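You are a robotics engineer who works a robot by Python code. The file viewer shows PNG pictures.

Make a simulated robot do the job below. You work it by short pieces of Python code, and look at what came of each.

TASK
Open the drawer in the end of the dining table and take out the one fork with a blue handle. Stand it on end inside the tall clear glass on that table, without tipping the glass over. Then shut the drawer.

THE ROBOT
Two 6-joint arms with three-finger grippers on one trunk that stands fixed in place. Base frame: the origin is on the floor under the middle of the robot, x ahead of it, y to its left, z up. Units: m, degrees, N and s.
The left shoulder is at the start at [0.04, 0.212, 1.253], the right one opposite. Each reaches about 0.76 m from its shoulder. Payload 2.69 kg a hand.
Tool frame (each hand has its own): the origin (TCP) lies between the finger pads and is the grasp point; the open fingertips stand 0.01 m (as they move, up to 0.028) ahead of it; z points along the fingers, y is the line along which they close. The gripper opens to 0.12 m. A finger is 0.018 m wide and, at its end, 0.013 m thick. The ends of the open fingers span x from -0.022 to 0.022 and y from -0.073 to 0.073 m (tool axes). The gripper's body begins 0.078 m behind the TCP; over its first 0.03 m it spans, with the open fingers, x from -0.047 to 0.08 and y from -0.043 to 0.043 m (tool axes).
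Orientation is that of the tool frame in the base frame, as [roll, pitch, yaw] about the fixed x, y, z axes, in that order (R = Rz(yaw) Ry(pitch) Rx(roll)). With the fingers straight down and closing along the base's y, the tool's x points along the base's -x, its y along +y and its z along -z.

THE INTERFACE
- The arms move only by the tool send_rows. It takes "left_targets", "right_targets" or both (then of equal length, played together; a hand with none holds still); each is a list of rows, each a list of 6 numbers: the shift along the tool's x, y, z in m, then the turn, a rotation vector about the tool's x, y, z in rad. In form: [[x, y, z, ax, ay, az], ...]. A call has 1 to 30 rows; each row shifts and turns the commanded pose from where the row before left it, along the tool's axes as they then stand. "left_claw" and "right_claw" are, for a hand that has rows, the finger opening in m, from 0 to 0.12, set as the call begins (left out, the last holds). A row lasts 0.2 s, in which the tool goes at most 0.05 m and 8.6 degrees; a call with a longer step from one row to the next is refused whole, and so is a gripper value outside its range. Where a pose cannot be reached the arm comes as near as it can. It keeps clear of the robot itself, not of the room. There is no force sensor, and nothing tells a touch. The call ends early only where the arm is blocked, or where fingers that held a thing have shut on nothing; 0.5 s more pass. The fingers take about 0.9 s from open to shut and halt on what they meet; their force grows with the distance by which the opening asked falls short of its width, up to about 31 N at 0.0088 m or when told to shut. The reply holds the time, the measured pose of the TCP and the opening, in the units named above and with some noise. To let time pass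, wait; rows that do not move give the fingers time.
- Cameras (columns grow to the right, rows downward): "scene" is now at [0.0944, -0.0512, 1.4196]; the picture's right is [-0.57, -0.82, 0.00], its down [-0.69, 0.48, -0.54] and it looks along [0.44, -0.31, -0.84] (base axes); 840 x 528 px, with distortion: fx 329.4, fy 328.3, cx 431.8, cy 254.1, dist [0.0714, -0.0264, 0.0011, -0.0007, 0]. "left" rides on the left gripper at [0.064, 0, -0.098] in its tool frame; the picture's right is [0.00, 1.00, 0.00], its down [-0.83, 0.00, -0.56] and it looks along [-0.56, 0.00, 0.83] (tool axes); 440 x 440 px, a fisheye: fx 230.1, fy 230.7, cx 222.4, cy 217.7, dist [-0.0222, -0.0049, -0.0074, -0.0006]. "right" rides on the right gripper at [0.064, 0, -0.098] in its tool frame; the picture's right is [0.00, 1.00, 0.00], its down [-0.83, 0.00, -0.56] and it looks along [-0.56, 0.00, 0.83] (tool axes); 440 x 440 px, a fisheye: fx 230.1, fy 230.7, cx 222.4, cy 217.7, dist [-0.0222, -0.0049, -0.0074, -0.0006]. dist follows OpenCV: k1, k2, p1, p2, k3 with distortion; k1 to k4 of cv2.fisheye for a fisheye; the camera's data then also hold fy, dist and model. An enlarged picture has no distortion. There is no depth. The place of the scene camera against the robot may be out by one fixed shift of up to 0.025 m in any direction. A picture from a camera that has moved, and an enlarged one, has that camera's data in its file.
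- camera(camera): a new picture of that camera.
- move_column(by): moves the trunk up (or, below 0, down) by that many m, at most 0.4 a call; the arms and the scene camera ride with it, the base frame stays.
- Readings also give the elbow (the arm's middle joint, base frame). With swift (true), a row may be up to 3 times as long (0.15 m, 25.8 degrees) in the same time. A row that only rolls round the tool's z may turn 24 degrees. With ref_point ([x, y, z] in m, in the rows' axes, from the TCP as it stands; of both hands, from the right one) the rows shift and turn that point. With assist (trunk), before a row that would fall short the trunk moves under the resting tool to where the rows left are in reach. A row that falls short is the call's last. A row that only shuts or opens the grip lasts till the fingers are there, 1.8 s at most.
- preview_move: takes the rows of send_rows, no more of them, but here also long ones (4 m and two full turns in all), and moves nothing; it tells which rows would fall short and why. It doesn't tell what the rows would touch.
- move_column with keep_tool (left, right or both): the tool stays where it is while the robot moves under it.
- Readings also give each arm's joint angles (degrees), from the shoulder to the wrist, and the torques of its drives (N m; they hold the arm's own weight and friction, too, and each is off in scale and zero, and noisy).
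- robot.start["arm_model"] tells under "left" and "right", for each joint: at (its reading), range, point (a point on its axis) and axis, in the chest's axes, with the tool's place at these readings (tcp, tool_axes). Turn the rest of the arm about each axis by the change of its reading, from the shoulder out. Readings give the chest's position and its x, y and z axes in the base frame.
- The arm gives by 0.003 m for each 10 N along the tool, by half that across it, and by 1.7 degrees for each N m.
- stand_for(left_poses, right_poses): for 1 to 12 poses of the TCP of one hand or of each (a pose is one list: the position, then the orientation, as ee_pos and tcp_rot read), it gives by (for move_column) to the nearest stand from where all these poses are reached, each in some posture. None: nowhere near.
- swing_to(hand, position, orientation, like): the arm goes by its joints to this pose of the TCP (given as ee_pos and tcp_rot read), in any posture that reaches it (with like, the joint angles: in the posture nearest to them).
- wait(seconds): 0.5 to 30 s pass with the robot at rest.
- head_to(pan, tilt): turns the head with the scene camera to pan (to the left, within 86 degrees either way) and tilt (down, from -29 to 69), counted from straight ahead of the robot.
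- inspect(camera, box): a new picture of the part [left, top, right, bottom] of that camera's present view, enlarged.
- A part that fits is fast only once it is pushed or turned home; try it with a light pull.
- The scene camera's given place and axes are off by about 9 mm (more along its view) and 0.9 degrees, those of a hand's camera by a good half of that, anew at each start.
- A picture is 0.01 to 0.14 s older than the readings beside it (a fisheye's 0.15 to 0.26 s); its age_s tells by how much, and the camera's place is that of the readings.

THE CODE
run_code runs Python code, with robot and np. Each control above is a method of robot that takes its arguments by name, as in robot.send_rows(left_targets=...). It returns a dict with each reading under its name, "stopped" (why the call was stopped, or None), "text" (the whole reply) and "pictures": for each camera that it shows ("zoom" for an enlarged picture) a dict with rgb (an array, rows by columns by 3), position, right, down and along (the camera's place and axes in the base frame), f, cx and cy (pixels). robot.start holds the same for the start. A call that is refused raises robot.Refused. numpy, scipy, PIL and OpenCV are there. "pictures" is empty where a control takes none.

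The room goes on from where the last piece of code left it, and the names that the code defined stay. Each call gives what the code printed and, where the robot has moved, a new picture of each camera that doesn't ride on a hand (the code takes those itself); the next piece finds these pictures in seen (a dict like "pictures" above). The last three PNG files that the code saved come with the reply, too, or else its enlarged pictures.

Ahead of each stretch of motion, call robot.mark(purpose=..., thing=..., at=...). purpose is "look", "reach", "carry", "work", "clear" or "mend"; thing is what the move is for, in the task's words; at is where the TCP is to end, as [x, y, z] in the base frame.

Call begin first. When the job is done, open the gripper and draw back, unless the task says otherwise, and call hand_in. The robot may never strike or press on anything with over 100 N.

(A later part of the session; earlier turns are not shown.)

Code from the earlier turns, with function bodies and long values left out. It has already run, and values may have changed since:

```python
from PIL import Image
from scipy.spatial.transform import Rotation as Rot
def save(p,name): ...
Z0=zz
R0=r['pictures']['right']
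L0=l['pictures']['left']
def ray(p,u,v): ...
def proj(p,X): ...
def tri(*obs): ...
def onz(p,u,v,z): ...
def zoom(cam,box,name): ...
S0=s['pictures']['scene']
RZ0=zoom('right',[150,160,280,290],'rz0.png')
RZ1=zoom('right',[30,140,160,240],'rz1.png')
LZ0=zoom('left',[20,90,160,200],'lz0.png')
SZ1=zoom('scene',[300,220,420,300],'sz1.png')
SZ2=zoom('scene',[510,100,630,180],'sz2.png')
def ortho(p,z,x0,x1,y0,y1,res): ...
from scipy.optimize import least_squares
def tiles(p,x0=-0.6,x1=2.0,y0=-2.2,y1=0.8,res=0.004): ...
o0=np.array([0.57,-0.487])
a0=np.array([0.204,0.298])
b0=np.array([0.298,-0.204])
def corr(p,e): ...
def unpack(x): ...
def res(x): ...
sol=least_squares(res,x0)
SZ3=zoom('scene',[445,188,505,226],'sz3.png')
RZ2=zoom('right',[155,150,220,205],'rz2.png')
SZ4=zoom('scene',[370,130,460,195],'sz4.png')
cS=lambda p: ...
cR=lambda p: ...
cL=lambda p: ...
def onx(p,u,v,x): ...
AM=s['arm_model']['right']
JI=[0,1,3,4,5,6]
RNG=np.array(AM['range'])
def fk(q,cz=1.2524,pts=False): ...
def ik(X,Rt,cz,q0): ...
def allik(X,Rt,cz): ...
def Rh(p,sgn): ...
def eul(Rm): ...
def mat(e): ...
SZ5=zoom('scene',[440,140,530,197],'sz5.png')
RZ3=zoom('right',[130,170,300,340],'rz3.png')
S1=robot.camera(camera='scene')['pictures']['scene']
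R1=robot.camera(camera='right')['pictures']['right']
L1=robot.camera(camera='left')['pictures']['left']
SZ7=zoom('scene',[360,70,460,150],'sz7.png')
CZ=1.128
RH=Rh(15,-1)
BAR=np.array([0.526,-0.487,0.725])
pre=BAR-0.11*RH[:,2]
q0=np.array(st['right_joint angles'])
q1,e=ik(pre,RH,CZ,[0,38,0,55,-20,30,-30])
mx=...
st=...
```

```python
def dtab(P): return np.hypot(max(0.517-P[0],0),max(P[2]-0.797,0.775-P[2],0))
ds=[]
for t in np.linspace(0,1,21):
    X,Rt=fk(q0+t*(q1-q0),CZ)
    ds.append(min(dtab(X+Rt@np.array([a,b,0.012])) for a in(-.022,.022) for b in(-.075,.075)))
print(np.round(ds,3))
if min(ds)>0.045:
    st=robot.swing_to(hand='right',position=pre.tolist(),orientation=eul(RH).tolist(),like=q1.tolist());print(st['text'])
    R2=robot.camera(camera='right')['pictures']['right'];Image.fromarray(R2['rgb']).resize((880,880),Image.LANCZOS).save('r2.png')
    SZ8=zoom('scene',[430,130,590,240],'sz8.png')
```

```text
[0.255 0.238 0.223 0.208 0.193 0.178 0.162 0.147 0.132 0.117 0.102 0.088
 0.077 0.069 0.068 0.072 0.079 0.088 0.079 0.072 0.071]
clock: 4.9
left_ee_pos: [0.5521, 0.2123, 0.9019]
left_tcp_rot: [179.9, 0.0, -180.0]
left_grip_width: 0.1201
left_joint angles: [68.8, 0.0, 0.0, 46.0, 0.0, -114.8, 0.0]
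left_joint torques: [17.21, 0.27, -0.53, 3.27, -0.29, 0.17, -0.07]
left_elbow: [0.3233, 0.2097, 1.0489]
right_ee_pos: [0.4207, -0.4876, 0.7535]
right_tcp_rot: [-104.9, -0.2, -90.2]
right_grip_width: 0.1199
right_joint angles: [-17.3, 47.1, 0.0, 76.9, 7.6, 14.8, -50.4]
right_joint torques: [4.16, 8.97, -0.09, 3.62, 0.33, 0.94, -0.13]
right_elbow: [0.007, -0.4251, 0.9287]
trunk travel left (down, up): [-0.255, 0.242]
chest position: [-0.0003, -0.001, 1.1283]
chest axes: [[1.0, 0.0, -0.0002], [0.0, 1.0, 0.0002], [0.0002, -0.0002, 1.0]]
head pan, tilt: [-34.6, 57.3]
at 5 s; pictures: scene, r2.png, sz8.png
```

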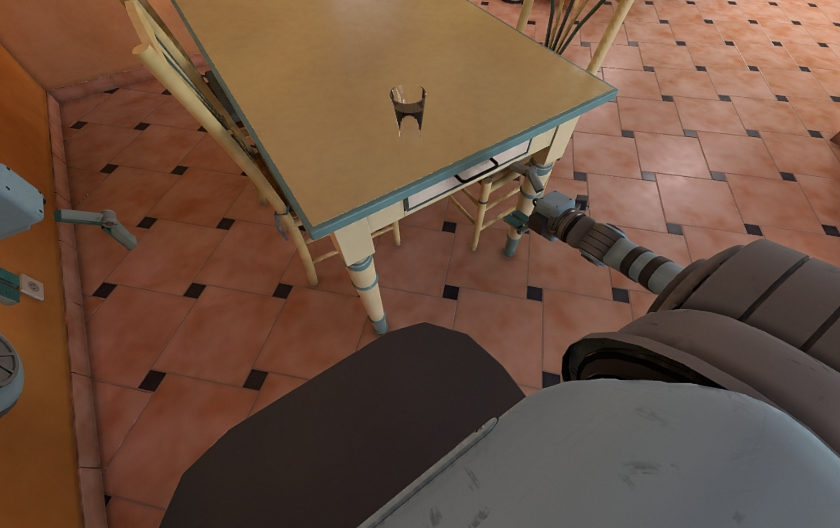

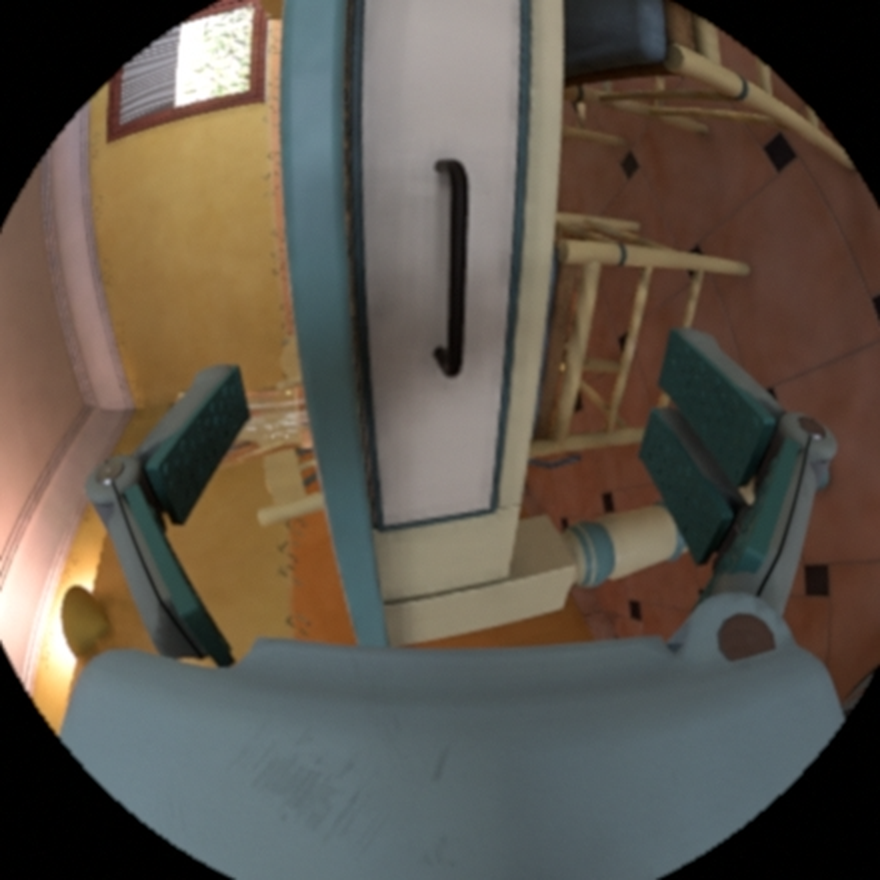

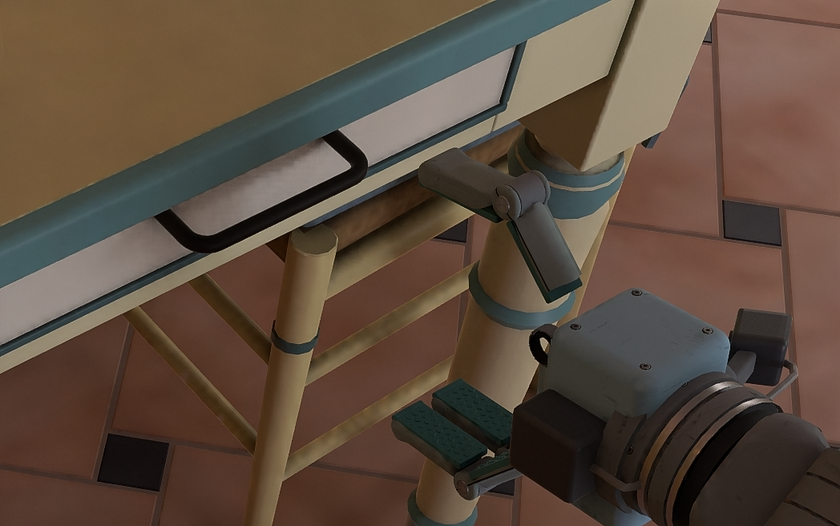

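```python
print(tri((cS(SZ3),201,392),(cR(RZ2),359,217),(cS(SZ5),220,388),(cR(RZ3),201,77.5),(cR(R2),226.5,185.5)))
print(tri((cS(SZ3),633,164),(cR(RZ2),89,215),(cS(SZ5),542,232),(cR(RZ3),85,77),(cR(R2),229.5,83.5)))
print('leg feet',onz(cR(R2),219.5,177,0.725),tri((cR(R2),219.5,177),(cS(SZ5),145,316)))
print('front top/bottom',onx(cR(R2),176,130,0.557),onx(cR(R2),262,130,0.557),'table edge',onx(cR(R2),145,130,0.517),onx(cR(R2),166,130,0.517))
print('front corners',onx(cR(R2),187,266,0.555),onx(cR(R2),249,256,0.555))
def pose(st,h='right'): return np.array(st[h+'_ee_pos']),mat(st[h+'_tcp_rot'])
X,Rt=pose(st)
print(proj(cS(SZ8),[X+Rt@np.array(v) for v in ([0,-0.066,0.01],[0.022,0.06,0.01],[-0.022,0.06,0.01])]))
print(proj(cR(R2),[X+Rt@np.array(v) for v in ([0.009,-0.06,0.01],[-0.009,-0.06,0.01],[0.022,0.06,0.01],[-0.022,0.06,0.01])])*2)
```

```text
(array([ 0.5322, -0.4381,  0.7172]), [0.0011, 0.0023, 0.0014, 0.0044, 0.0055])
(array([ 0.5303, -0.5449,  0.7183]), [0.0019, 0.0036, 0.0016, 0.003, 0.0035])
leg feet [ 0.5385 -0.4518  0.725 ] (array([ 0.5646, -0.4392,  0.7179]), [0.0006, 0.0006])
front top/bottom [ 0.557  -0.5015  0.7655] [ 0.557  -0.4965  0.6719] table edge [ 0.517  -0.5135  0.7936] [ 0.517  -0.5111  0.7762]
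front corners [ 0.555  -0.3134  0.7688] [ 0.555  -0.3111  0.6752]
[[424.8849 158.3532]
 [451.979  370.7806]
 [383.4952 408.7206]]
[[234.1333 377.3313]
 [247.2049 429.5856]
 [663.4804 337.4166]
 [631.0053 464.8216]]
at 5 s; pictures: none, as the robot has not moved
```

```python
pics={'S0':('S',S0),'R0':('R',R0),'L0':('L',L0),'S1':('S',S1),'R1':('R',R1),'L1':('L',L1)}
tobs=[]
for n,(k,p) in pics.items():
    IJ=[];UV=[]
    for x,y,a in tiles(p):
        ij=np.linalg.solve(np.stack([a0,b0],1),np.array([x,y])-o0)
        if np.abs(ij-ij.round()).max()<0.13 and a>200: IJ.append(ij.round());UV.append(proj(p,[x,y,0])[0])
    tobs.append((k,p,np.array(IJ),np.array(UV)))
feat={'cL':[('S',SZ1,221,276,1.5),('L',LZ0,207,243,1.5)],
      'cR':[('S',SZ2,566,204,1.5),('R',RZ1,105,243,1.5)],
      'rim':[('S',SZ4,388,133,3),('R',RZ0,306.5,335.5,1.5),('R',RZ3,294,338,2),('S',SZ7,408,154,3)],
      'hL':[('S',SZ3,201,392,4),('R',RZ2,359,217,2),('S',SZ5,220,388,4),('R',RZ3,201,77.5,1),('R',R2,226.5,186.5,1)],
      'hR':[('S',SZ3,633,164,4),('R',RZ2,89,215,2),('S',SZ5,542,232,4),('R',RZ3,85,77,1),('R',R2,229.5,83.5,1)],
      'dL':[('S',Z0,195,453,2),('R',RZ3,341,84,1.5),('R',R2,248,255,1)]}
names=list(feat)
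known=[('R',R2,X+Rt@np.array(v),np.array(uv)/2,1.5) for v,uv in zip(([0.009,-0.06,0.01],[-0.009,-0.06,0.01],[0.022,0.06,0.01],[-0.022,0.06,0.01]),((238,366),(249,417),(670,329),(639,452)))]
known+=[('S',SZ8,X+Rt@np.array(v),np.array(uv),3) for v,uv in zip(([0.022,0.06,0.01],[-0.022,0.06,0.01]),((460,378),(392,416)))]
def res(x):
    E,o,a,P=unpack(x);b=np.array([a[1],-a[0]]);r=[]
    for k,p,IJ,UV in tobs:
        W=np.c_[o+IJ[:,:1]*a+IJ[:,1:]*b,np.zeros(len(IJ))]
        r+=list(((proj(corr(p,E[k]),W)-UV)/0.5).ravel())
    for n,X_ in zip(names,P):
        for k,p,u,v,sg in feat[n]: r+=list((proj(corr(p,E[k]),X_)[0]-[u,v])/sg)
    for k,p,X_,uv,sg in known: r+=list((proj(corr(p,E[k]),X_)[0]-uv)/sg)
    r.append((P[0,2]-P[1,2])/0.0005);r.append((P[3,2]-P[4,2])/0.0005)
    r+=list(E['S'][:3]/0.012)+list(E['S'][3:]/0.012)
    for k in 'RL': r+=list(E[k][:3]/0.003)+list(E[k][3:]/0.007)
    return np.array(r)
x0=np.r_[sol.x[:31],[.53,-.438,.72,.53,-.544,.72,.555,-.3,.68]]
sol2=least_squares(res,x0);E,o,a,P=unpack(sol2.x)
print(E,dict(zip(names,P)),np.sqrt(np.mean(sol2.fun**2)));print(sol2.fun[-74:].round(1))
```

```text
{'S': array([-0.004 ,  0.0021,  0.0093,  0.0111, -0.0013, -0.0165]), 'R': array([-0.0025,  0.0028,  0.0011, -0.0166,  0.0006, -0.0006]), 'L': array([0.0032, 0.0035, 0.0011, 0.0011, 0.0009, 0.0024])} {'cL': array([ 0.5357, -0.081 ,  0.7982]), 'cR': array([ 0.5312, -0.9037,  0.7982]), 'rim': array([ 0.6418, -0.3599,  0.9114]), 'hL': array([ 0.5349, -0.4368,  0.7198]), 'hR': array([ 0.5344, -0.544 ,  0.7198]), 'dL': array([ 0.5671, -0.296 ,  0.6744])} 1.016407152993116
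[ 0.1  0.1  0.1  0.2  0.4 -0.4  1.  -0.3 -0.1 -0.6  0.6 -0.6 -0.7 -1.
 -0.3 -0.4  0.6 -0.7  1.2 -0.2  0.2  0.7 -1.1  1.1  0.6  0.6 -1.2  0.8
 -1.4 -0.5 -0.4  0.8 -0.5  0.6 -0.7  0.3 -0.7  0.5 -1.2 -0.1 -0.5  0.4
  0.3 -0.6  0.8  0.3  0.7 -1.4  0.1  0.8 -0.1 -0.4 -0.2 -0.4  0.1 -0.1
 -0.3  0.2  0.8  0.9 -0.1 -1.4 -0.8  0.9  0.4 -2.4  0.1 -0.1  1.1  1.2
  0.4  0.2  0.1  0.3]
at 5 s; pictures: none, as the robot has not moved
```

```python
from scipy.spatial.transform import Slerp
CMD=[pose(st)[0],pose(st)[1]]
def rows_from(poses,start=None):
    X,Rm=start or CMD;rows=[]
    for X2,R2_ in poses:
        rows.append(np.r_[Rm.T@(X2-X),Rot.from_matrix(Rm.T@R2_).as_rotvec()].tolist());X,Rm=X2,R2_
    return rows
def line(X1,R1_,n,start=None,ease=True):
    X0,R0_=start or CMD;rv=Rot.from_matrix(R0_.T@R1_).as_rotvec();out=[]
    for i in range(1,n+1):
        t=i/n
        if ease: t=0.35*t+0.65*(3*t*t-2*t**3)
        out.append((X0+t*(np.array(X1)-X0),R0_@Rot.from_rotvec(rv*t).as_matrix()))
    return out
def brief(st):
    print('t',st['clock'],'stopped',st['stopped'],'pos',st['right_ee_pos'],'rot',st['right_tcp_rot'],'w',st['right_grip_width'],'\n  q',st['right_joint angles'],'tq',st['right_joint torques'],'chest',st['chest position'],'cmd',CMD[0],eul(CMD[1]).round(1))
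def play(poses,claw=None):
    global st
    kw={} if claw is None else dict(right_claw=claw)
    st=robot.send_rows(right_targets=rows_from(poses),**kw)
    if st['stopped']: CMD[:]=pose(st);print(st['text'])
    else: CMD[:]=poses[-1]
    brief(st);return st
def hand(name='h.png'):
    p=robot.camera(camera='right')['pictures']['right'];Image.fromarray(p['rgb']).resize((880,880),Image.LANCZOS).save(name);return p
BAR=np.array([0.5347,-0.4904,0.720]);G=BAR-0.011*RH[:,2]
pl=line(G,RH,7)
print(robot.preview_move(right_targets=rows_from(pl))['text'])
robot.mark(purpose='reach',thing='drawer handle',at=G.tolist())
play(pl,0.04)
R3=hand();SZ9=zoom('scene',[430,130,560,215],'sz9.png')
```

```text
every row is in reach
t 6.8 stopped None pos [0.5227, -0.4892, 0.7231] rot [-105.0, 0.2, -90.0] w 0.0399 
  q [16.8, 33.9, 0.0, 39.3, -37.6, 28.9, -26.1] tq [9.21, 9.09, -0.03, 4.67, 0.71, 0.48, -0.11] chest [-0.0002, -0.0009, 1.1283] cmd [ 0.5241 -0.4904  0.7228] [-105.    0.  -90.]
at 7 s; pictures: scene, h.png, sz9.png
```

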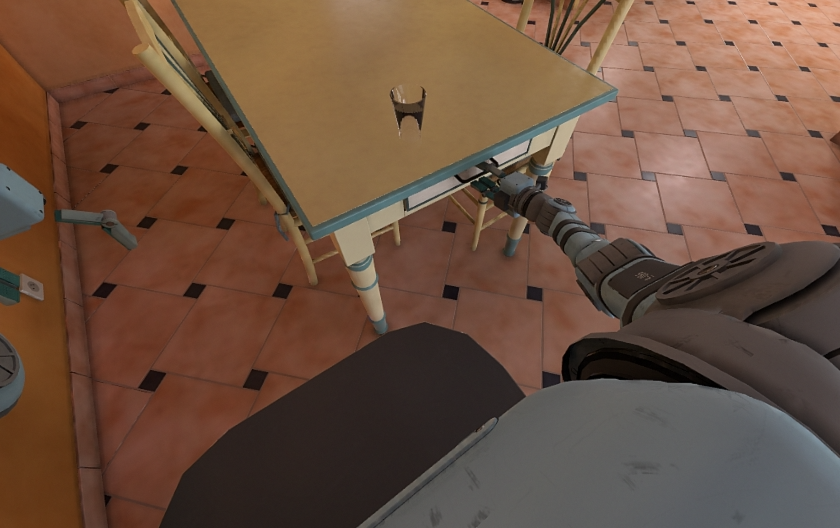

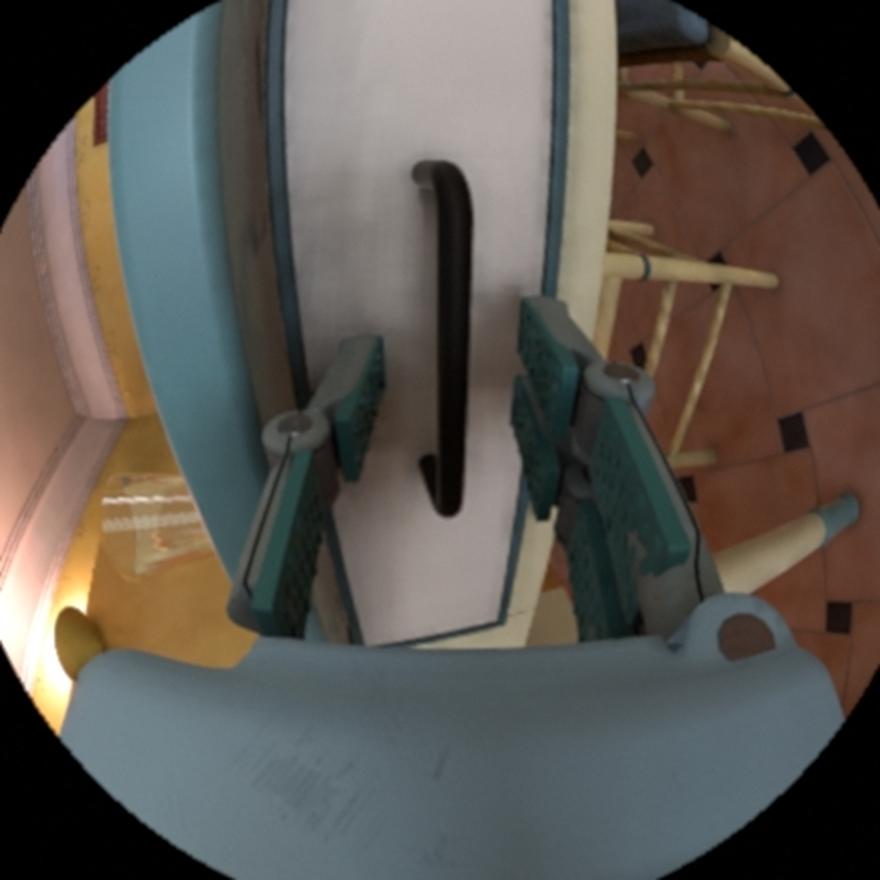

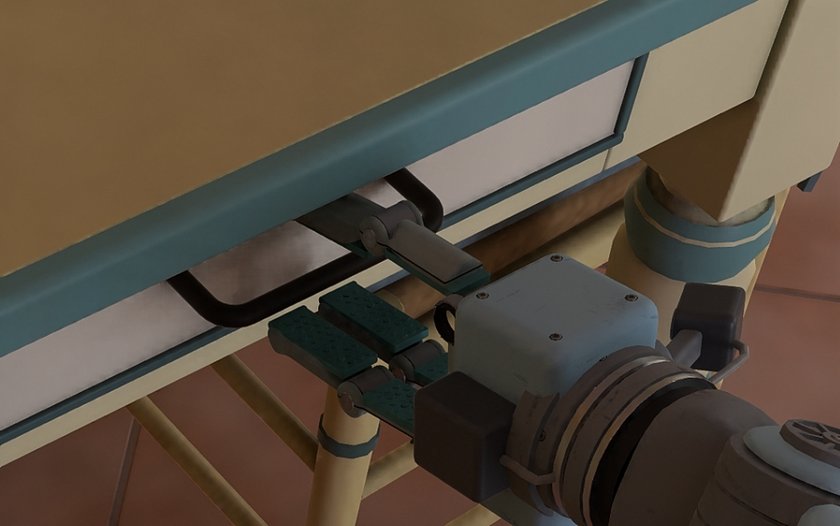

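```python
hL=tri((cS(SZ5),220,388),(cR(R2),226.5,186.5),(cR(R3),224.3,256));hR=tri((cS(SZ5),542,232),(cR(R2),229.5,83.5),(cR(R3),227.5,89));print(hL,hR)
X,Rt=pose(st);b=Rt.T@((hL[0]+hR[0])/2-X);print(b)
def intool(p,u,v,axis,val):
    X,Rt=pose(st);o,d=ray(p,u,v);o=Rt.T@(o-X);d=Rt.T@d;return (o+d*(val-o[axis])/d[axis]).round(4)
for u,v in [(303,306),(268,322),(377,354),(354,281)]: print(intool(cS(SZ9),u,v,1,0.02))
if 0<b[2]<0.017:
    robot.mark(purpose='work',thing='drawer handle',at=G.tolist())
    play([tuple(CMD)],0.0);R4=hand()
```

```text
(array([ 0.5358, -0.4371,  0.7201]), [0.0002, 0.0001, 0.0001]) (array([ 0.5345, -0.5441,  0.7198]), [0.0008, 0.0007, 0.0008])
[ 0.0014 -0.0002  0.0128]
[-0.005   0.02    0.0265]
[-0.0223  0.02    0.0272]
[-0.0062  0.02   -0.0209]
[0.0213 0.02   0.0265]
t 7.5 stopped None pos [0.523, -0.4892, 0.7228] rot [-105.0, 0.0, -89.9] w 0.0085 
  q [16.9, 33.9, 0.0, 39.0, -37.7, 29.0, -26.3] tq [8.89, 8.69, -0.04, 4.65, 0.83, 0.38, 0.02] chest [-0.0003, -0.001, 1.1283] cmd [ 0.5241 -0.4904  0.7228] [-105.    0.  -90.]
at 8 s; pictures: scene, h.png
```

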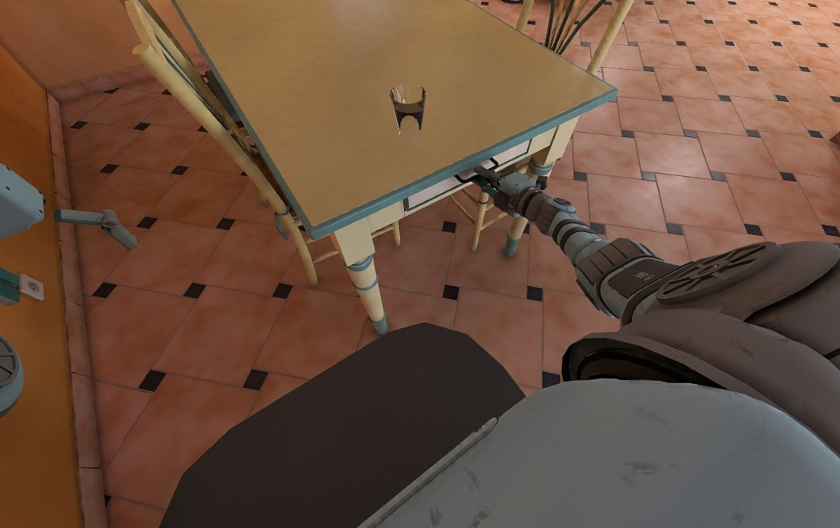

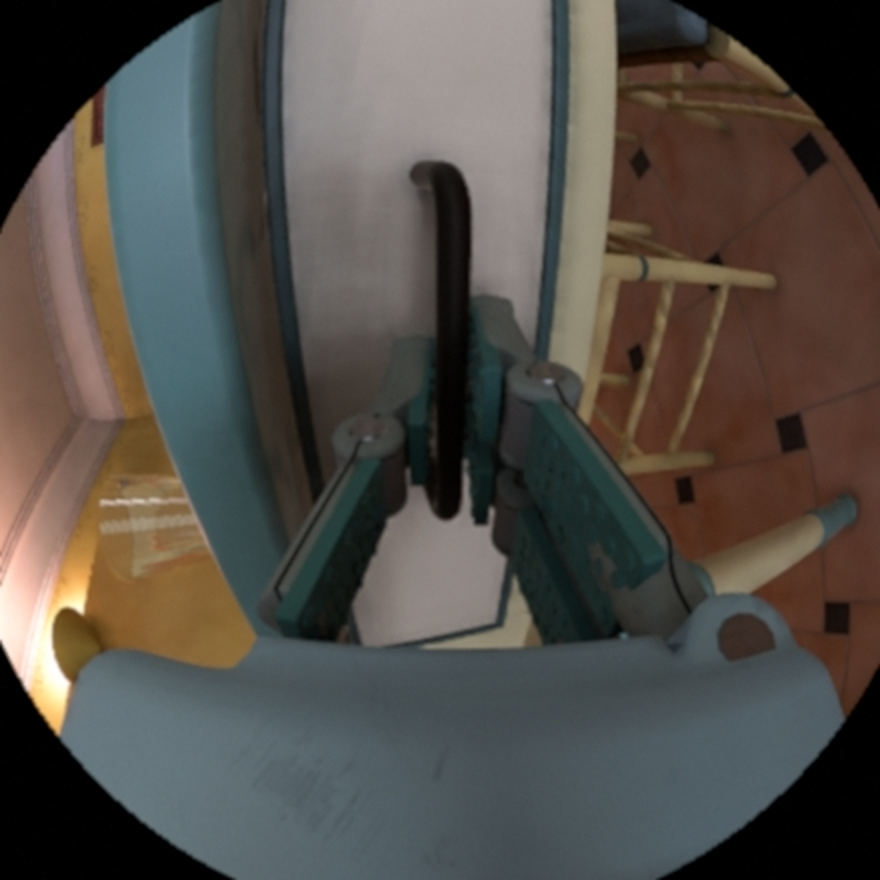

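```python
DIR=np.array([-1,0.005,0.]);tgt=G+0.19*DIR
pl=line(tgt,RH,13)
print(robot.preview_move(right_targets=rows_from(pl))['text'])
robot.mark(purpose='work',thing='drawer',at=tgt.tolist())
play(pl)
R5=hand();SZ10=zoom('scene',[400,130,620,290],'sz10.png')
```

```text
every row is in reach
t 10.5 stopped None pos [0.3325, -0.4886, 0.7236] rot [-104.8, -0.1, -90.3] w 0.0085 
  q [-32.1, 47.4, 0.0, 77.1, 28.8, 27.6, -69.9] tq [-0.75, 7.78, -0.11, 2.25, 0.26, 0.68, 0.0] chest [-0.0005, -0.0009, 1.1283] cmd [ 0.3341 -0.4894  0.7228] [-105.    0.  -90.]
at 11 s; pictures: scene, h.png, sz10.png
```

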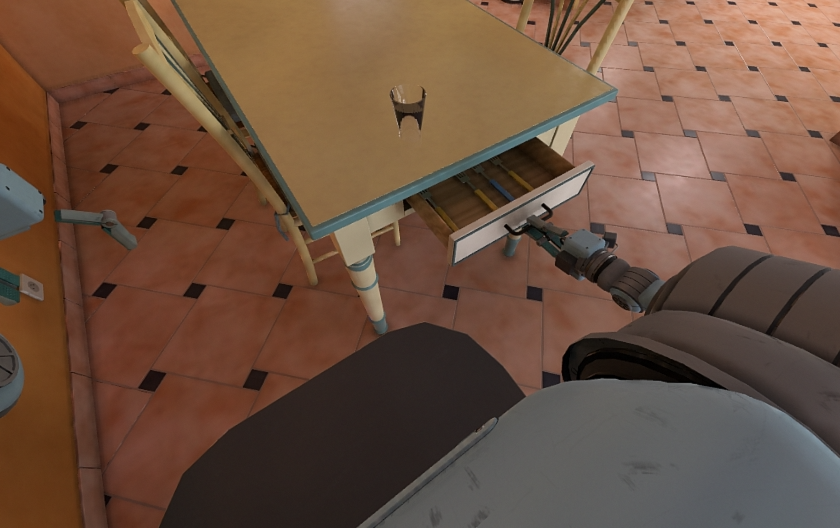

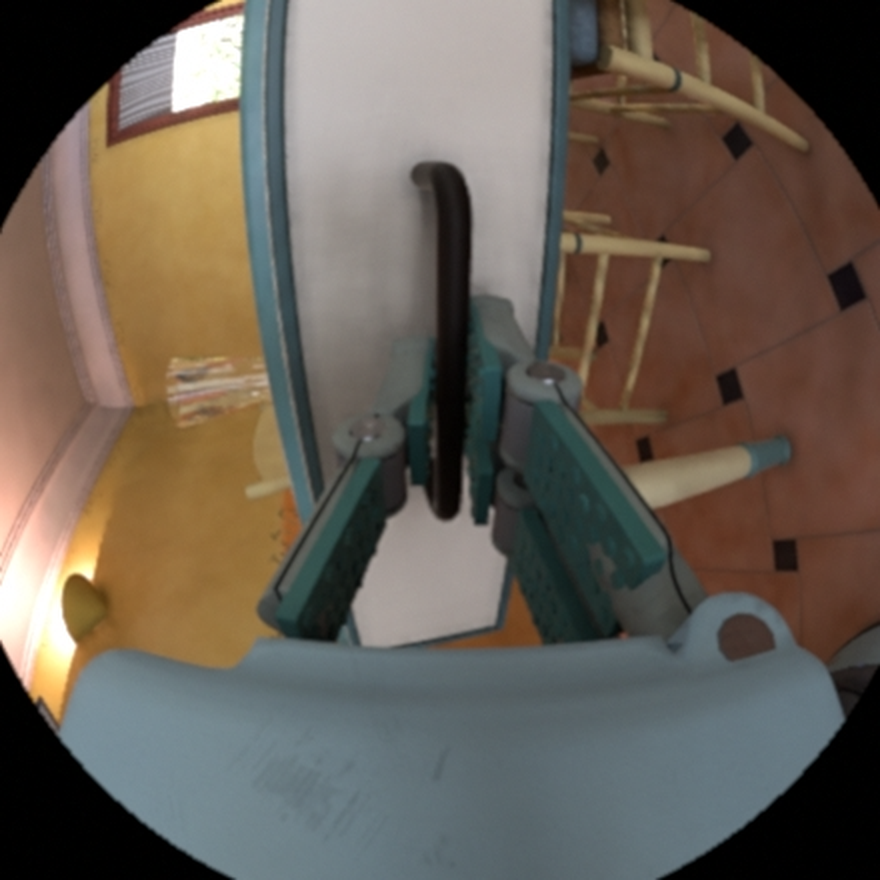

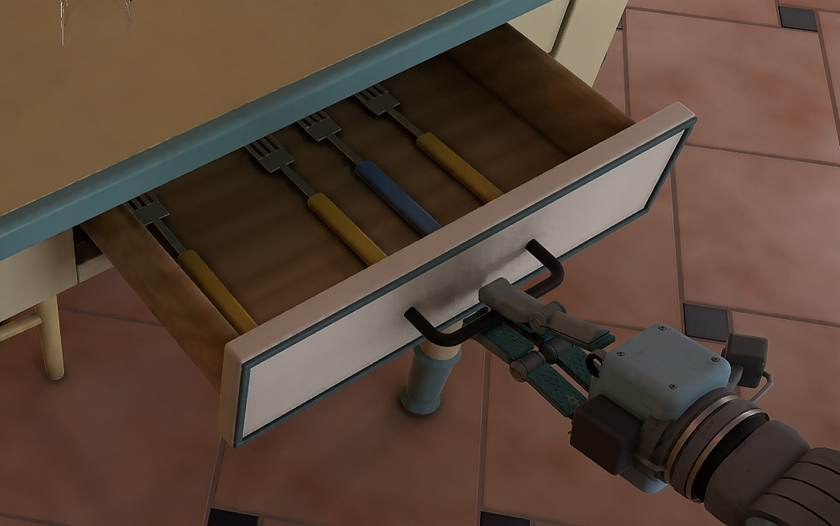

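```python
SZ11=zoom('scene',[465,150,545,205],'sz11.png')
p=cS(SZ10)
for z in (0.685,0.695):
    print(z,[onz(p,u,v,z) for u,v in [(305,116),(330,135),(362,167),(432,229)]])
    print('  nb',[onz(p,u,v,z) for u,v in [(313,199),(378,260),(423,138),(497,198)]])
print('front top',[onz(p,u,v,0.767) for u,v in [(226,343),(240,362),(679,102),(693,117)]])
print('floor/wall',[onz(p,u,v,0.683) for u,v in [(447,56),(570,157)]])
```

```text
0.685 [array([ 0.5963, -0.5204,  0.685 ]), array([ 0.5681, -0.5236,  0.685 ]), array([ 0.5265, -0.5222,  0.685 ]), array([ 0.4478, -0.5247,  0.685 ])]
  nb [array([ 0.5206, -0.4695,  0.685 ]), array([ 0.4466, -0.4716,  0.685 ]), array([ 0.5249, -0.5831,  0.685 ]), array([ 0.4445, -0.5871,  0.685 ])]
0.695 [array([ 0.588 , -0.5126,  0.695 ]), array([ 0.5603, -0.5157,  0.695 ]), array([ 0.5194, -0.5143,  0.695 ]), array([ 0.442 , -0.5168,  0.695 ])]
  nb [array([ 0.5136, -0.4625,  0.695 ]), array([ 0.4408, -0.4646,  0.695 ]), array([ 0.5178, -0.5743,  0.695 ]), array([ 0.4388, -0.5781,  0.695 ])]
front top [array([ 0.399 , -0.2967,  0.767 ]), array([ 0.3831, -0.2955,  0.767 ]), array([ 0.3952, -0.6854,  0.767 ]), array([ 0.3793, -0.6818,  0.767 ])]
floor/wall [array([ 0.5904, -0.6676,  0.683 ]), array([ 0.4467, -0.6675,  0.683 ])]
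at 11 s; pictures: sz11.png
```

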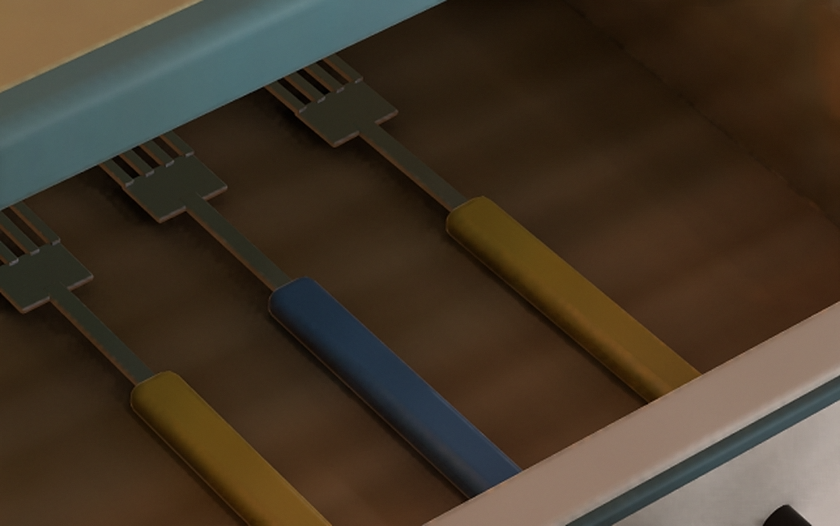

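```python
tgt=G+0.235*DIR
robot.mark(purpose='work',thing='drawer',at=tgt.tolist())
play(line(tgt,RH,6))
R6=hand();SZ12=zoom('scene',[465,150,575,225],'sz12.png')
```

```text
t 12.0 stopped None pos [0.2895, -0.4884, 0.7236] rot [-104.9, -0.1, -89.9] w 0.0085 
  q [-41.2, 49.2, 0.0, 79.0, 36.4, 34.4, -75.3] tq [0.02, 7.55, -0.11, 0.36, 0.85, 0.88, 0.07] chest [0.001, -0.0003, 1.1283] cmd [ 0.2891 -0.4892  0.7228] [-105.    0.  -90.]
at 12 s; pictures: scene, h.png, sz12.png
```

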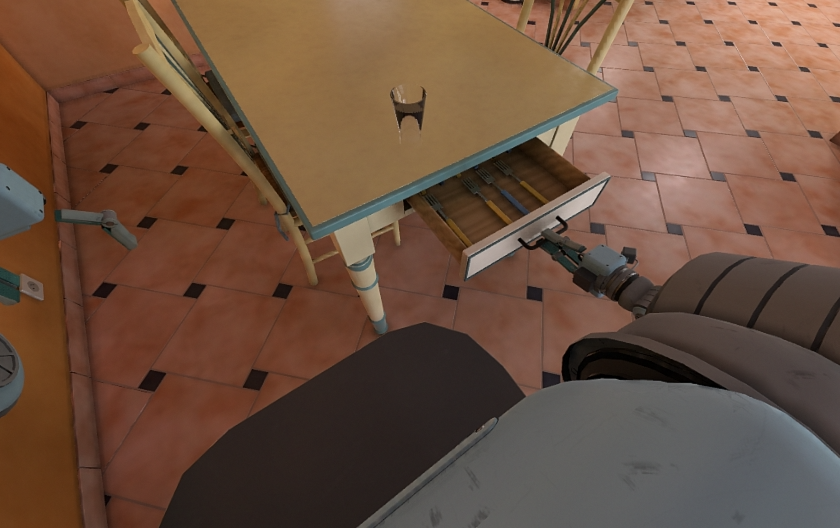

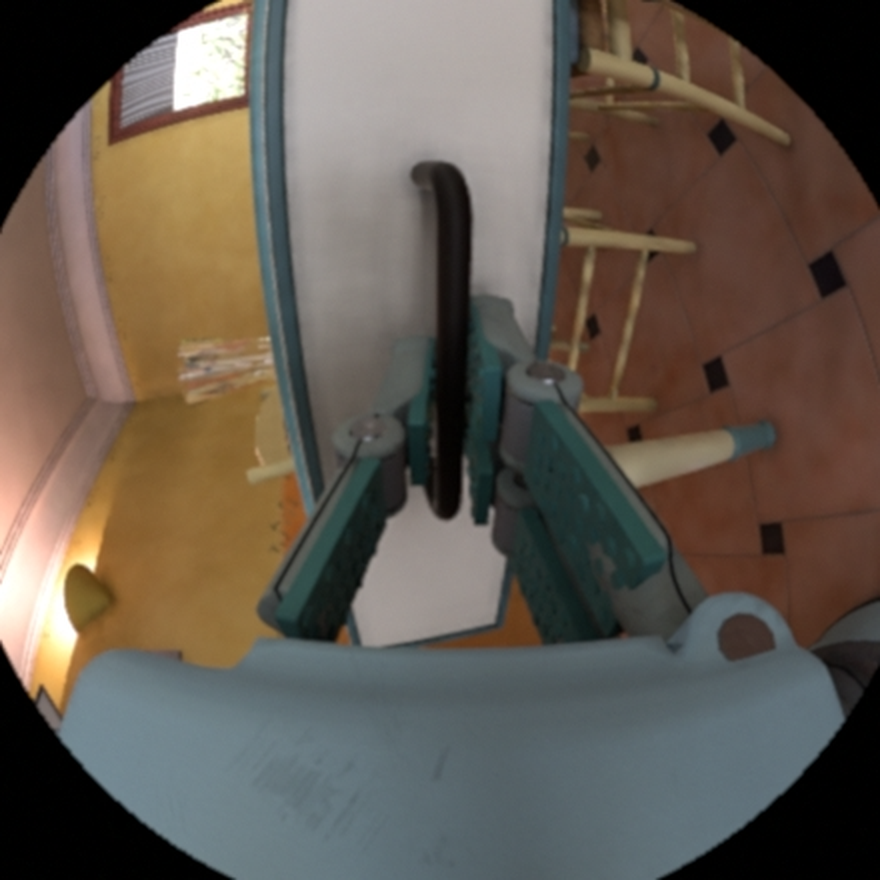

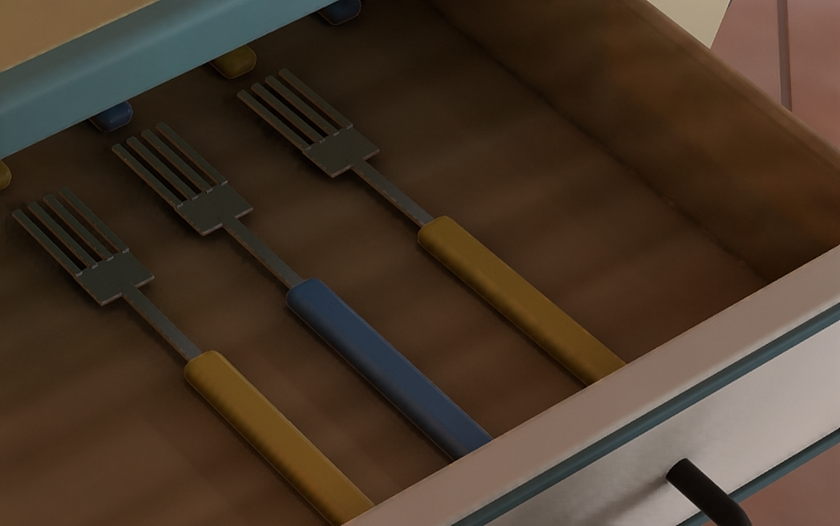

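```python
p=cS(SZ12)
print([onz(p,u,v,0.692) for u,v in [(138,134),(228,222),(305,292),(470,448)]])
# stereo by the drawer's shift
p2=dict(cS(SZ11));p2['position']=p2['position']+np.array([-0.043,0.0002,0])
print(tri((p,252,208),(p2,227,187)),tri((p,203,234),(p2,162,221)))
def Rf(th,psi): return Rot.from_euler('yz',[th,psi],degrees=True).as_matrix()@np.diag([-1.,1,-1])
q=st['right_joint angles']
for x in (0.25,0.22,0.19,0.17): q,e=ik(np.array([x,-0.489,0.725]),RH,CZ,q);print(x,q.round(),round(e,2))
for x in (0.425,0.39,0.355):
    print('pick',x,[q.round().tolist() for q in allik([x,-0.52,0.712],Rf(0,0),CZ)])
print('up',[q.round().tolist() for q in allik([0.355,-0.52,0.86],Rf(0,0),CZ)])
for psi in (135,150,170):
  for z in (1.09,0.96):
    Rm=Rf(90,psi);print('glass',psi,z,[q.round().tolist() for q in allik(np.array([0.642,-0.36,z])-0.022*Rm[:,2],Rm,CZ)])
```

```text
[array([ 0.5726, -0.5185,  0.692 ]), array([ 0.5189, -0.5173,  0.692 ]), array([ 0.4773, -0.518 ,  0.692 ]), array([ 0.3922, -0.5176,  0.692 ])]
(array([ 0.5143, -0.5231,  0.6996]), [0.0001, 0.0001]) (array([ 0.5167, -0.5034,  0.6956]), [0.0002, 0.0002])
0.25 [-49.  50.   0.  80.  41.  40. -79.] 0.0
0.22 [-53.  50.   0.  80.  42.  45. -79.] 0.0
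0.19 [-57.  49.   0.  79.  41.  50. -79.] 0.0
0.17 [-59.  48.   0.  77.  40.  53. -78.] 0.0
pick 0.425 [[48.0, 36.0, 0.0, 26.0, 23.0, -82.0, -32.0], [48.0, 36.0, 0.0, 27.0, -157.0, 82.0, 148.0]]
pick 0.39 [[32.0, 41.0, 0.0, 50.0, 34.0, -90.0, -25.0], [32.0, 41.0, 0.0, 50.0, -146.0, 90.0, 155.0]]
pick 0.355 [[20.0, 47.0, 0.0, 64.0, 43.0, -91.0, -19.0], [20.0, 47.0, 0.0, 64.0, -137.0, 91.0, 161.0]]
up [[-44.0, 121.0, 0.0, 80.0, 128.0, -51.0, -11.0], [-44.0, 121.0, 0.0, 80.0, -52.0, 51.0, 169.0], [27.0, 59.0, 0.0, 80.0, 55.0, -112.0, -9.0]]
glass 135 1.09 [[48.0, -4.0, 0.0, 84.0, 120.0, 59.0, 39.0], [48.0, -4.0, 0.0, 84.0, -60.0, -59.0, -141.0]]
glass 135 0.96 [[36.0, -3.0, 0.0, 72.0, 104.0, 49.0, 65.0], [36.0, -3.0, 0.0, 72.0, -76.0, -49.0, -115.0]]
glass 150 1.09 [[42.0, 5.0, 0.0, 97.0, 147.0, 56.0, 24.0], [42.0, 5.0, 0.0, 97.0, -33.0, -56.0, -156.0]]
glass 150 0.96 [[29.0, 5.0, 0.0, 86.0, 131.0, 38.0, 47.0], [29.0, 5.0, 0.0, 86.0, -49.0, -38.0, -133.0]]
glass 170 1.09 [[37.0, 23.0, 0.0, 102.0, 5.0, -50.0, -165.0]]
glass 170 0.96 [[23.0, 20.0, 0.0, 91.0, -4.0, -26.0, -158.0]]
at 12 s; pictures: none, as the robot has not moved
```

```python
for i in range(3):
    r=robot.camera(camera='right');print({k:r.get(k) for k in ('right_ee_pos','right_joint torques','chest position')},r['pictures']['right']['position'])
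print(R5['position'],R6['position'])
for x in (0.425,0.39,0.365):
    q=[40,36,0,40,23,-82,-32]
    for z in (0.712,0.76,0.8,0.85):
        q,e=ik(np.array([x,-0.517,z]),Rf(0,0),CZ,q);print(x,z,q.round(),round(e,2))
```

```text
{'right_ee_pos': None, 'right_joint torques': None, 'chest position': None} [ 0.1955 -0.5534  0.7477]
{'right_ee_pos': None, 'right_joint torques': None, 'chest position': None} [ 0.1955 -0.5534  0.7477]
{'right_ee_pos': None, 'right_joint torques': None, 'chest position': None} [ 0.1955 -0.5534  0.7477]
[ 0.2389 -0.5516  0.7485] [ 0.1955 -0.5534  0.7477]
0.425 0.712 [ 47.  36.   0.  29.  24. -83. -31.] 0.0
0.425 0.76 [ 44.  39.   0.  45.  27. -95. -27.] 0.0
0.425 0.8 [  45.   41.    0.   52.   29. -103.  -25.] 0.0
0.425 0.85 [  48.   43.    0.   57.   29. -111.  -24.] 0.0
0.39 0.712 [ 31.  41.   0.  51.  34. -90. -24.] 0.0
0.39 0.76 [ 31.  45.   0.  61.  38. -99. -20.] 0.0
0.39 0.8 [  33.   47.    0.   66.   40. -106.  -18.] 0.0
0.39 0.85 [  37.   50.    0.   70.   41. -113.  -16.] 0.0
0.365 0.712 [ 23.  45.   0.  61.  41. -91. -20.] 0.0
0.365 0.76 [ 23.  49.   0.  69.  45. -99. -16.] 0.0
0.365 0.8 [  25.   52.    0.   74.   48. -105.  -13.] 0.0
0.365 0.85 [  29.   56.    0.   78.   51. -112.  -11.] 0.0
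at 12 s; pictures: none, as the robot has not moved
```

```python
HOPEN=CMD[0].copy()
BOX={'top':([0.522,-0.915,0.775],[2,-0.07,0.798]),'front':([0.333,-0.685,0.672],[0.355,-0.295,0.769]),
     'handle':([0.296,-0.55,0.715],[0.335,-0.43,0.725]),'wl':([0.355,-0.315,0.675],[0.6,-0.30,0.765]),'wr':([0.355,-0.68,0.675],[0.6,-0.665,0.765]),
     'glass':([0.606,-0.396,0.798],[0.678,-0.324,0.912])}
def grip_pts(w):
    P=[[a,b*(w/2+0.013),c] for a in(-.022,0,.022) for b in(-1,1) for c in (0.028,0.0)]
    P+=[[a,b*(w/2),c] for a in(-.022,0,.022) for b in(-1,1) for c in (0.028,)]
    P+=[[a,b*(w/2+0.024),c] for a in(-.022,.022) for b in(-1,1) for c in (-0.025,-0.05)]
    P+=[[a,b,c] for a in(-.062,0,.04,.085) for b in(-.045,0,.045) for c in (-0.078,-0.11,-0.14)]
    return np.array(P)
def clear(X,Rt,P):
    W=X+P@Rt.T
    d={k:np.linalg.norm(np.maximum(np.maximum(np.array(lo)-W,W-np.array(hi)),0),axis=1).min() for k,(lo,hi) in BOX.items()}
    k=min(d,key=d.get);return k,round(float(d[k]),3)
for B in ([0.25,-0.489,0.735],[0.245,-0.489,0.77]):
  for zt in (0.83,):
    qa,e=ik(np.array(B),RH,CZ,st['right_joint angles']);qb,e2=ik(np.array([0.41,-0.516,zt]),Rf(0,0),CZ,[38,42,0,58,32,-104,-22]);print(B,qa.round(),qb.round(),e,e2)
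    for t in np.linspace(0,1,11):
        X,Rt=fk(qa+t*(qb-qa),CZ);print('  ',X,clear(X,Rt,grip_pts(0.04)))
```

```text
[0.25, -0.489, 0.735] [-52.  53.   0.  83.  47.  41. -82.] [  42.   45.    0.   62.   34. -110.  -21.] 2.388489905694356e-14 1.1696997131868173e-11
   [ 0.25  -0.489  0.735] ('handle', 0.025)
   [ 0.2878 -0.5061  0.7084] ('handle', 0.0)
   [ 0.3219 -0.5238  0.6898] ('front', 0.0)
   [ 0.3514 -0.5403  0.6794] ('front', 0.0)
   [ 0.3758 -0.5536  0.6769] ('front', 0.0)
   [ 0.3949 -0.5622  0.6825] ('front', 0.0)
   [ 0.4086 -0.565   0.6958] ('front', 0.0)
   [ 0.4169 -0.5613  0.7172] ('front', 0.0)
   [ 0.42   -0.5513  0.7466] ('front', 0.024)
   [ 0.4178 -0.5357  0.7842] ('front', 0.038)
   [ 0.41  -0.516  0.83 ] ('front', 0.047)
[0.245, -0.489, 0.77] [-64.  64.   0.  93.  66.  48. -93.] [  42.   45.    0.   62.   34. -110.  -21.] 2.6817653264557554e-12 1.1696997131868173e-11
   [ 0.245 -0.489  0.77 ] ('handle', 0.033)
   [ 0.2797 -0.4985  0.742 ] ('handle', 0.0)
   [ 0.312  -0.5122  0.7202] ('front', 0.0)
   [ 0.341  -0.5279  0.7054] ('front', 0.0)
   [ 0.3657 -0.5431  0.6981] ('front', 0.0)
   [ 0.3856 -0.5551  0.6985] ('front', 0.0)
   [ 0.4005 -0.5617  0.707 ] ('front', 0.0)
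   [ 0.4103 -0.5612  0.7237] ('front', 0.0)
   [ 0.4153 -0.5531  0.7494] ('front', 0.019)
   [ 0.4153 -0.5376  0.7846] ('front', 0.035)
   [ 0.41  -0.516  0.83 ] ('front', 0.047)
at 12 s; pictures: none, as the robot has not moved
```

```python
from scipy.interpolate import BSpline
AX=[np.array(a)/max(np.linalg.norm(a),1e-9) for a in AM['axis']]
def fkv(Q,cz=CZ):
    n=len(Q);Rm=np.tile(np.eye(3),(n,1,1));t=np.zeros((n,3))
    for i in JI:
        p=np.array(AM['point'][i]);Ri=Rot.from_rotvec(np.radians(Q[:,i]-AM['at'][i])[:,None]*AX[i]).as_matrix()
        t=t+np.einsum('nij,nj->ni',Rm,p-Ri@p);Rm=Rm@Ri
    return Rm@np.array(AM['tcp'])+t+[0,0,cz],Rm@np.array(AM['tool_axes']).T
def sdf(W,keys=None):
    out=[]
    for k in keys or BOX:
        lo,hi=map(np.array,BOX[k]);d=np.maximum(lo-W,W-hi)
        out.append(np.linalg.norm(np.maximum(d,0),axis=-1)+np.minimum(d.max(-1),0))
    return np.min(out,0)
def bez(C,t):
    from scipy.special import comb
    n=len(C)-1;return sum(comb(n,i)*(t**i*(1-t)**(n-i))[:,None]*C[i] for i in range(n+1))
def fit_joint_path(qa,qb,Xref,nc=6):
    t=np.linspace(0,1,len(Xref))
    def build(v):
        C=np.zeros((nc+2,7));C[0]=qa;C[-1]=qb;C[1:-1,JI]=v.reshape(nc,6);return C
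    def f(v):
        Q=bez(build(v),t);X,Rm=fkv(Q)
        dr=Rot.from_matrix(np.transpose(Rm[:-1],(0,2,1))@Rm[1:]).as_rotvec()
        lim=np.maximum(np.maximum(RNG[JI,0]+5-Q[:,JI],Q[:,JI]-RNG[JI,1]+5),0)
        return np.r_[((X-Xref)*1500).ravel(),(np.diff(Q[:,JI],axis=0)*0.7).ravel(),(np.diff(Q[:,JI],2,axis=0)*2).ravel(),np.degrees(dr).ravel()*1.5,lim.ravel()*3]
    v0=np.array([qa+(qb-qa)*(i+1)/(nc+1) for i in range(nc)])[:,JI].ravel()
    return build(least_squares(f,v0).x)
A0=HOPEN-0.02*RH[:,2];PRE=np.array([0.412,-0.516,0.80])
qa,e=ik(A0,RH,CZ,st['right_joint angles']);qb,e2=ik(PRE,Rf(0,0),CZ,[38,42,0,58,32,-104,-22])
tt=np.linspace(0,1,41)
Xref=bez(np.array([A0,[0.225,-0.489,0.742],[0.24,-0.49,0.84],[0.33,-0.505,0.875],[0.408,-0.516,0.855],PRE]),tt)
C=fit_joint_path(qa,qb,Xref)
Q=bez(C,np.linspace(0,1,21));Xs,Rs=fkv(Q)
for q,X,Rt in zip(Q,Xs,Rs): print(q.round(),X.round(3),Rt[:,2].round(2),clear(X,Rt,grip_pts(0.042)))
print(np.degrees(np.linalg.norm(np.array(rows_from(list(zip(Xs,Rs))))[:,3:],axis=1)).round(1))
```

```text
[-46.  51.   0.  81.  42.  37. -79.] [ 0.27  -0.489  0.728] [ 0.97  0.   -0.26] ('handle', 0.015)
[-55.  90.   0. 101.  47. -16. -53.] [ 0.279 -0.488  0.706] [ 0.39 -0.   -0.92] ('handle', 0.0)
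[-58. 108.   0. 111.  50. -40. -35.] [ 0.255 -0.491  0.732] [ 0.08 -0.26 -0.96] ('handle', 0.004)
[-57. 114.   0. 115.  53. -50. -26.] [ 0.248 -0.49   0.755] [-0.01 -0.37 -0.93] ('handle', 0.013)
[-53. 112.   0. 117.  57. -54. -23.] [ 0.248 -0.49   0.769] [-0.03 -0.38 -0.93] ('handle', 0.015)
[-47. 108.   0. 116.  61. -57. -23.] [ 0.252 -0.49   0.779] [-0.04 -0.35 -0.94] ('handle', 0.023)
[-40. 103.   0. 115.  65. -62. -26.] [ 0.258 -0.492  0.79 ] [-0.04 -0.31 -0.95] ('handle', 0.035)
[-33.  97.   0. 113.  69. -67. -29.] [ 0.265 -0.494  0.802] [-0.04 -0.27 -0.96] ('front', 0.029)
[-25.  92.   0. 111.  71. -74. -31.] [ 0.274 -0.495  0.813] [-0.03 -0.23 -0.97] ('front', 0.025)
[-17.  87.   0. 109.  72. -80. -32.] [ 0.284 -0.497  0.824] [-0.02 -0.19 -0.98] ('front', 0.029)
[-10.  82.   0. 106.  71. -85. -32.] [ 0.297 -0.499  0.834] [ 0.01 -0.16 -0.99] ('front', 0.037)
[ -3.  78.   0. 104.  69. -90. -30.] [ 0.312 -0.502  0.841] [ 0.04 -0.14 -0.99] ('front', 0.044)
[  3.  73.   0. 101.  66. -93. -29.] [ 0.327 -0.504  0.845] [ 0.07 -0.13 -0.99] ('front', 0.043)
[  9.  68.   0.  98.  62. -97. -27.] [ 0.343 -0.506  0.847] [ 0.1  -0.12 -0.99] ('front', 0.045)
[ 14.  64.   0.  94.  58. -99. -26.] [ 0.358 -0.508  0.846] [ 0.12 -0.11 -0.99] ('front', 0.044)
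[  19.   60.    0.   90.   54. -102.  -26.] [ 0.371 -0.51   0.844] [ 0.12 -0.09 -0.99] ('front', 0.041)
[  24.   56.    0.   85.   50. -104.  -26.] [ 0.383 -0.512  0.839] [ 0.11 -0.07 -0.99] ('front', 0.037)
[  29.   52.    0.   78.   45. -106.  -26.] [ 0.393 -0.514  0.833] [ 0.09 -0.05 -0.99] ('front', 0.034)
[  34.   48.    0.   71.   41. -106.  -25.] [ 0.403 -0.515  0.824] [ 0.06 -0.03 -1.  ] ('front', 0.033)
[  38.   45.    0.   63.   36. -106.  -24.] [ 0.411 -0.516  0.813] [ 0.03 -0.01 -1.  ] ('front', 0.035)
[  40.   43.    0.   58.   33. -105.  -22.] [ 0.412 -0.516  0.8  ] [ 0. -0. -1.] ('front', 0.035)
[ 0.  52.5 23.3  9.5  7.2  7.2  6.5  5.7  5.2  5.2  5.4  5.8  5.8  5.5
  4.9  4.5  4.6  5.1  5.8  5.9  4.5]
at 12 s; pictures: none, as the robot has not moved
```

```python
def pos_ik(X,q):
    q=q.copy()
    def f(v):
        q[[0,1,3]]=v;return (fk(q,CZ)[0]-X)*100
    so=least_squares(f,q[[0,1,3]]);q[[0,1,3]]=so.x;return q,np.linalg.norm(so.fun)
def wrist_blend(qa,qb,Xs,ws):
    Q=[];q=qa.copy()
    for X,w in zip(Xs,ws):
        q[4:]=(qa+w*(qb-qa))[4:];q,e=pos_ik(X,q);Q.append(q.copy())
        if e>0.01: print('short',X,e)
    return np.array(Q)
qa,e=ik(HOPEN,RH,CZ,st['right_joint angles'])
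n=20;tt=np.linspace(0,1,n+1)
Xref=bez(np.array([HOPEN,HOPEN-0.045*RH[:,2],[0.215,-0.489,0.735],[0.235,-0.49,0.84],[0.34,-0.505,0.87],[0.408,-0.516,0.85],PRE]),tt)
v=np.array([0,0.1,0.35,0.7]+[1]*14+[0.7,0.35]);ws=np.r_[0,np.cumsum(v)/v.sum()]
Q=wrist_blend(qa,qb,Xref,ws);Xs,Rs=fkv(Q)
for q,X,Rt in zip(Q,Xs,Rs): print(q.round(),X.round(3),Rt[:,2].round(2),clear(X,Rt,grip_pts(0.042)))
ARC=[(X,Rot.from_matrix(R_).as_matrix()) for X,R_ in zip(Xs[1:],Rs[1:])]
rw=np.array(rows_from(ARC));print(np.degrees(np.linalg.norm(rw[:,3:],axis=1)).round(1),np.linalg.norm(rw[:,:3],axis=1).round(3))
pv=robot.preview_move(right_targets=rw.tolist());print(pv)
```

```text
short [ 0.2568 -0.4893  0.7354] 1.174985883384002
short [ 0.2503 -0.4895  0.7425] 2.9761226996144394
short [ 0.2467 -0.4899  0.7515] 4.897559165450842
short [ 0.2462 -0.4905  0.7621] 6.4747887431958615
short [ 0.249  -0.4914  0.774 ] 7.648471805351411
short [ 0.2549 -0.4926  0.7865] 8.351255398036205
short [ 0.2639 -0.4942  0.7991] 8.516802964377023
short [ 0.2757 -0.496   0.811 ] 8.0904691656972
short [ 0.29   -0.4982  0.8217] 7.040199757464022
short [ 0.3061 -0.5006  0.8304] 5.365191148364488
short [ 0.3234 -0.5031  0.8369] 3.099684626330637
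short [ 0.3412 -0.5057  0.8406] 0.3106148435684918
[-41.  49.   0.  79.  37.  34. -75.] [ 0.289 -0.489  0.723] [ 0.97  0.   -0.26] ('front', 0.008)
[-47.  55.   0.  81.  37.  34. -75.] [ 0.277 -0.489  0.726] [ 0.94  0.07 -0.33] ('handle', 0.011)
[-55.  66.   0.  84.  37.  33. -75.] [ 0.266 -0.489  0.73 ] [ 0.86  0.18 -0.47] ('handle', 0.008)
[-61.  76.   0.  85.  37.  30. -74.] [ 0.262 -0.489  0.725] [ 0.76  0.25 -0.6 ] ('handle', 0.002)
[-61.  79.   0.  87.  36.  24. -72.] [ 0.265 -0.488  0.716] [ 0.7   0.23 -0.67] ('handle', 0.0)
[-61.  83.   0.  90.  36.  16. -68.] [ 0.27  -0.488  0.709] [ 0.63  0.19 -0.75] ('handle', 0.003)
[-61.  87.   0.  93.  36.   7. -65.] [ 0.278 -0.488  0.706] [ 0.56  0.15 -0.82] ('handle', 0.0)
[-59.  91.   0.  96.  36.  -1. -62.] [ 0.288 -0.489  0.708] [ 0.49  0.09 -0.87] ('front', 0.0)
[-58.  95.   0.  99.  36. -10. -58.] [ 0.299 -0.49   0.716] [ 0.44  0.01 -0.9 ] ('front', 0.0)
[-56.  98.   0. 103.  35. -18. -55.] [ 0.312 -0.491  0.729] [ 0.41 -0.07 -0.91] ('front', 0.0)
[-53. 102.   0. 107.  35. -27. -52.] [ 0.324 -0.493  0.746] [ 0.39 -0.16 -0.91] ('front', 0.0)
[-51. 105.   0. 110.  35. -36. -49.] [ 0.334 -0.495  0.767] [ 0.37 -0.25 -0.89] ('front', 0.0)
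[-48. 108.   0. 114.  35. -44. -45.] [ 0.342 -0.498  0.791] [ 0.36 -0.34 -0.87] ('front', 0.0)
[-46. 110.   0. 118.  34. -53. -42.] [ 0.345 -0.501  0.815] [ 0.36 -0.43 -0.83] ('front', 0.008)
[-44. 112.   0. 122.  34. -61. -39.] [ 0.343 -0.506  0.838] [ 0.35 -0.52 -0.78] ('front', 0.032)
[-63. 138.   0. 119.  34. -70. -35.] [ 0.359 -0.508  0.841] [ 0.33 -0.73 -0.59] ('front', 0.036)
[-74. 147.   0. 114.  34. -78. -32.] [ 0.375 -0.511  0.839] [ 0.39 -0.81 -0.43] ('front', 0.034)
[-84. 153.   0. 108.  33. -87. -29.] [ 0.389 -0.513  0.834] [ 0.47 -0.85 -0.25] ('front', 0.01)
[-95. 156.   0.  97.  33. -96. -25.] [ 0.401 -0.515  0.825] [ 0.54 -0.84 -0.05] ('front', 0.0)
[-107.  158.    0.   83.   33. -102.  -23.] [ 0.408 -0.516  0.814] [ 0.6  -0.79  0.14] ('front', 0.0)
[-123.  160.    0.   58.   33. -105.  -22.] [ 0.412 -0.516  0.8  ] [ 0.63 -0.69  0.36] ('front', 0.0)
[ 7.1 13.9 11.9  5.1  6.7  6.2  5.8  5.4  5.3  5.3  5.4  5.6  5.8  6.
 32.1 13.9 11.7 12.2 11.8 14.5] [0.013 0.012 0.006 0.009 0.01  0.008 0.01  0.014 0.018 0.021 0.024 0.025
 0.025 0.024 0.016 0.017 0.015 0.014 0.014 0.014]
{'stopped': None, 'text': 'every row is in reach', 'every row is in reach': '', 'pictures': {}}
at 12 s; pictures: scene
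```

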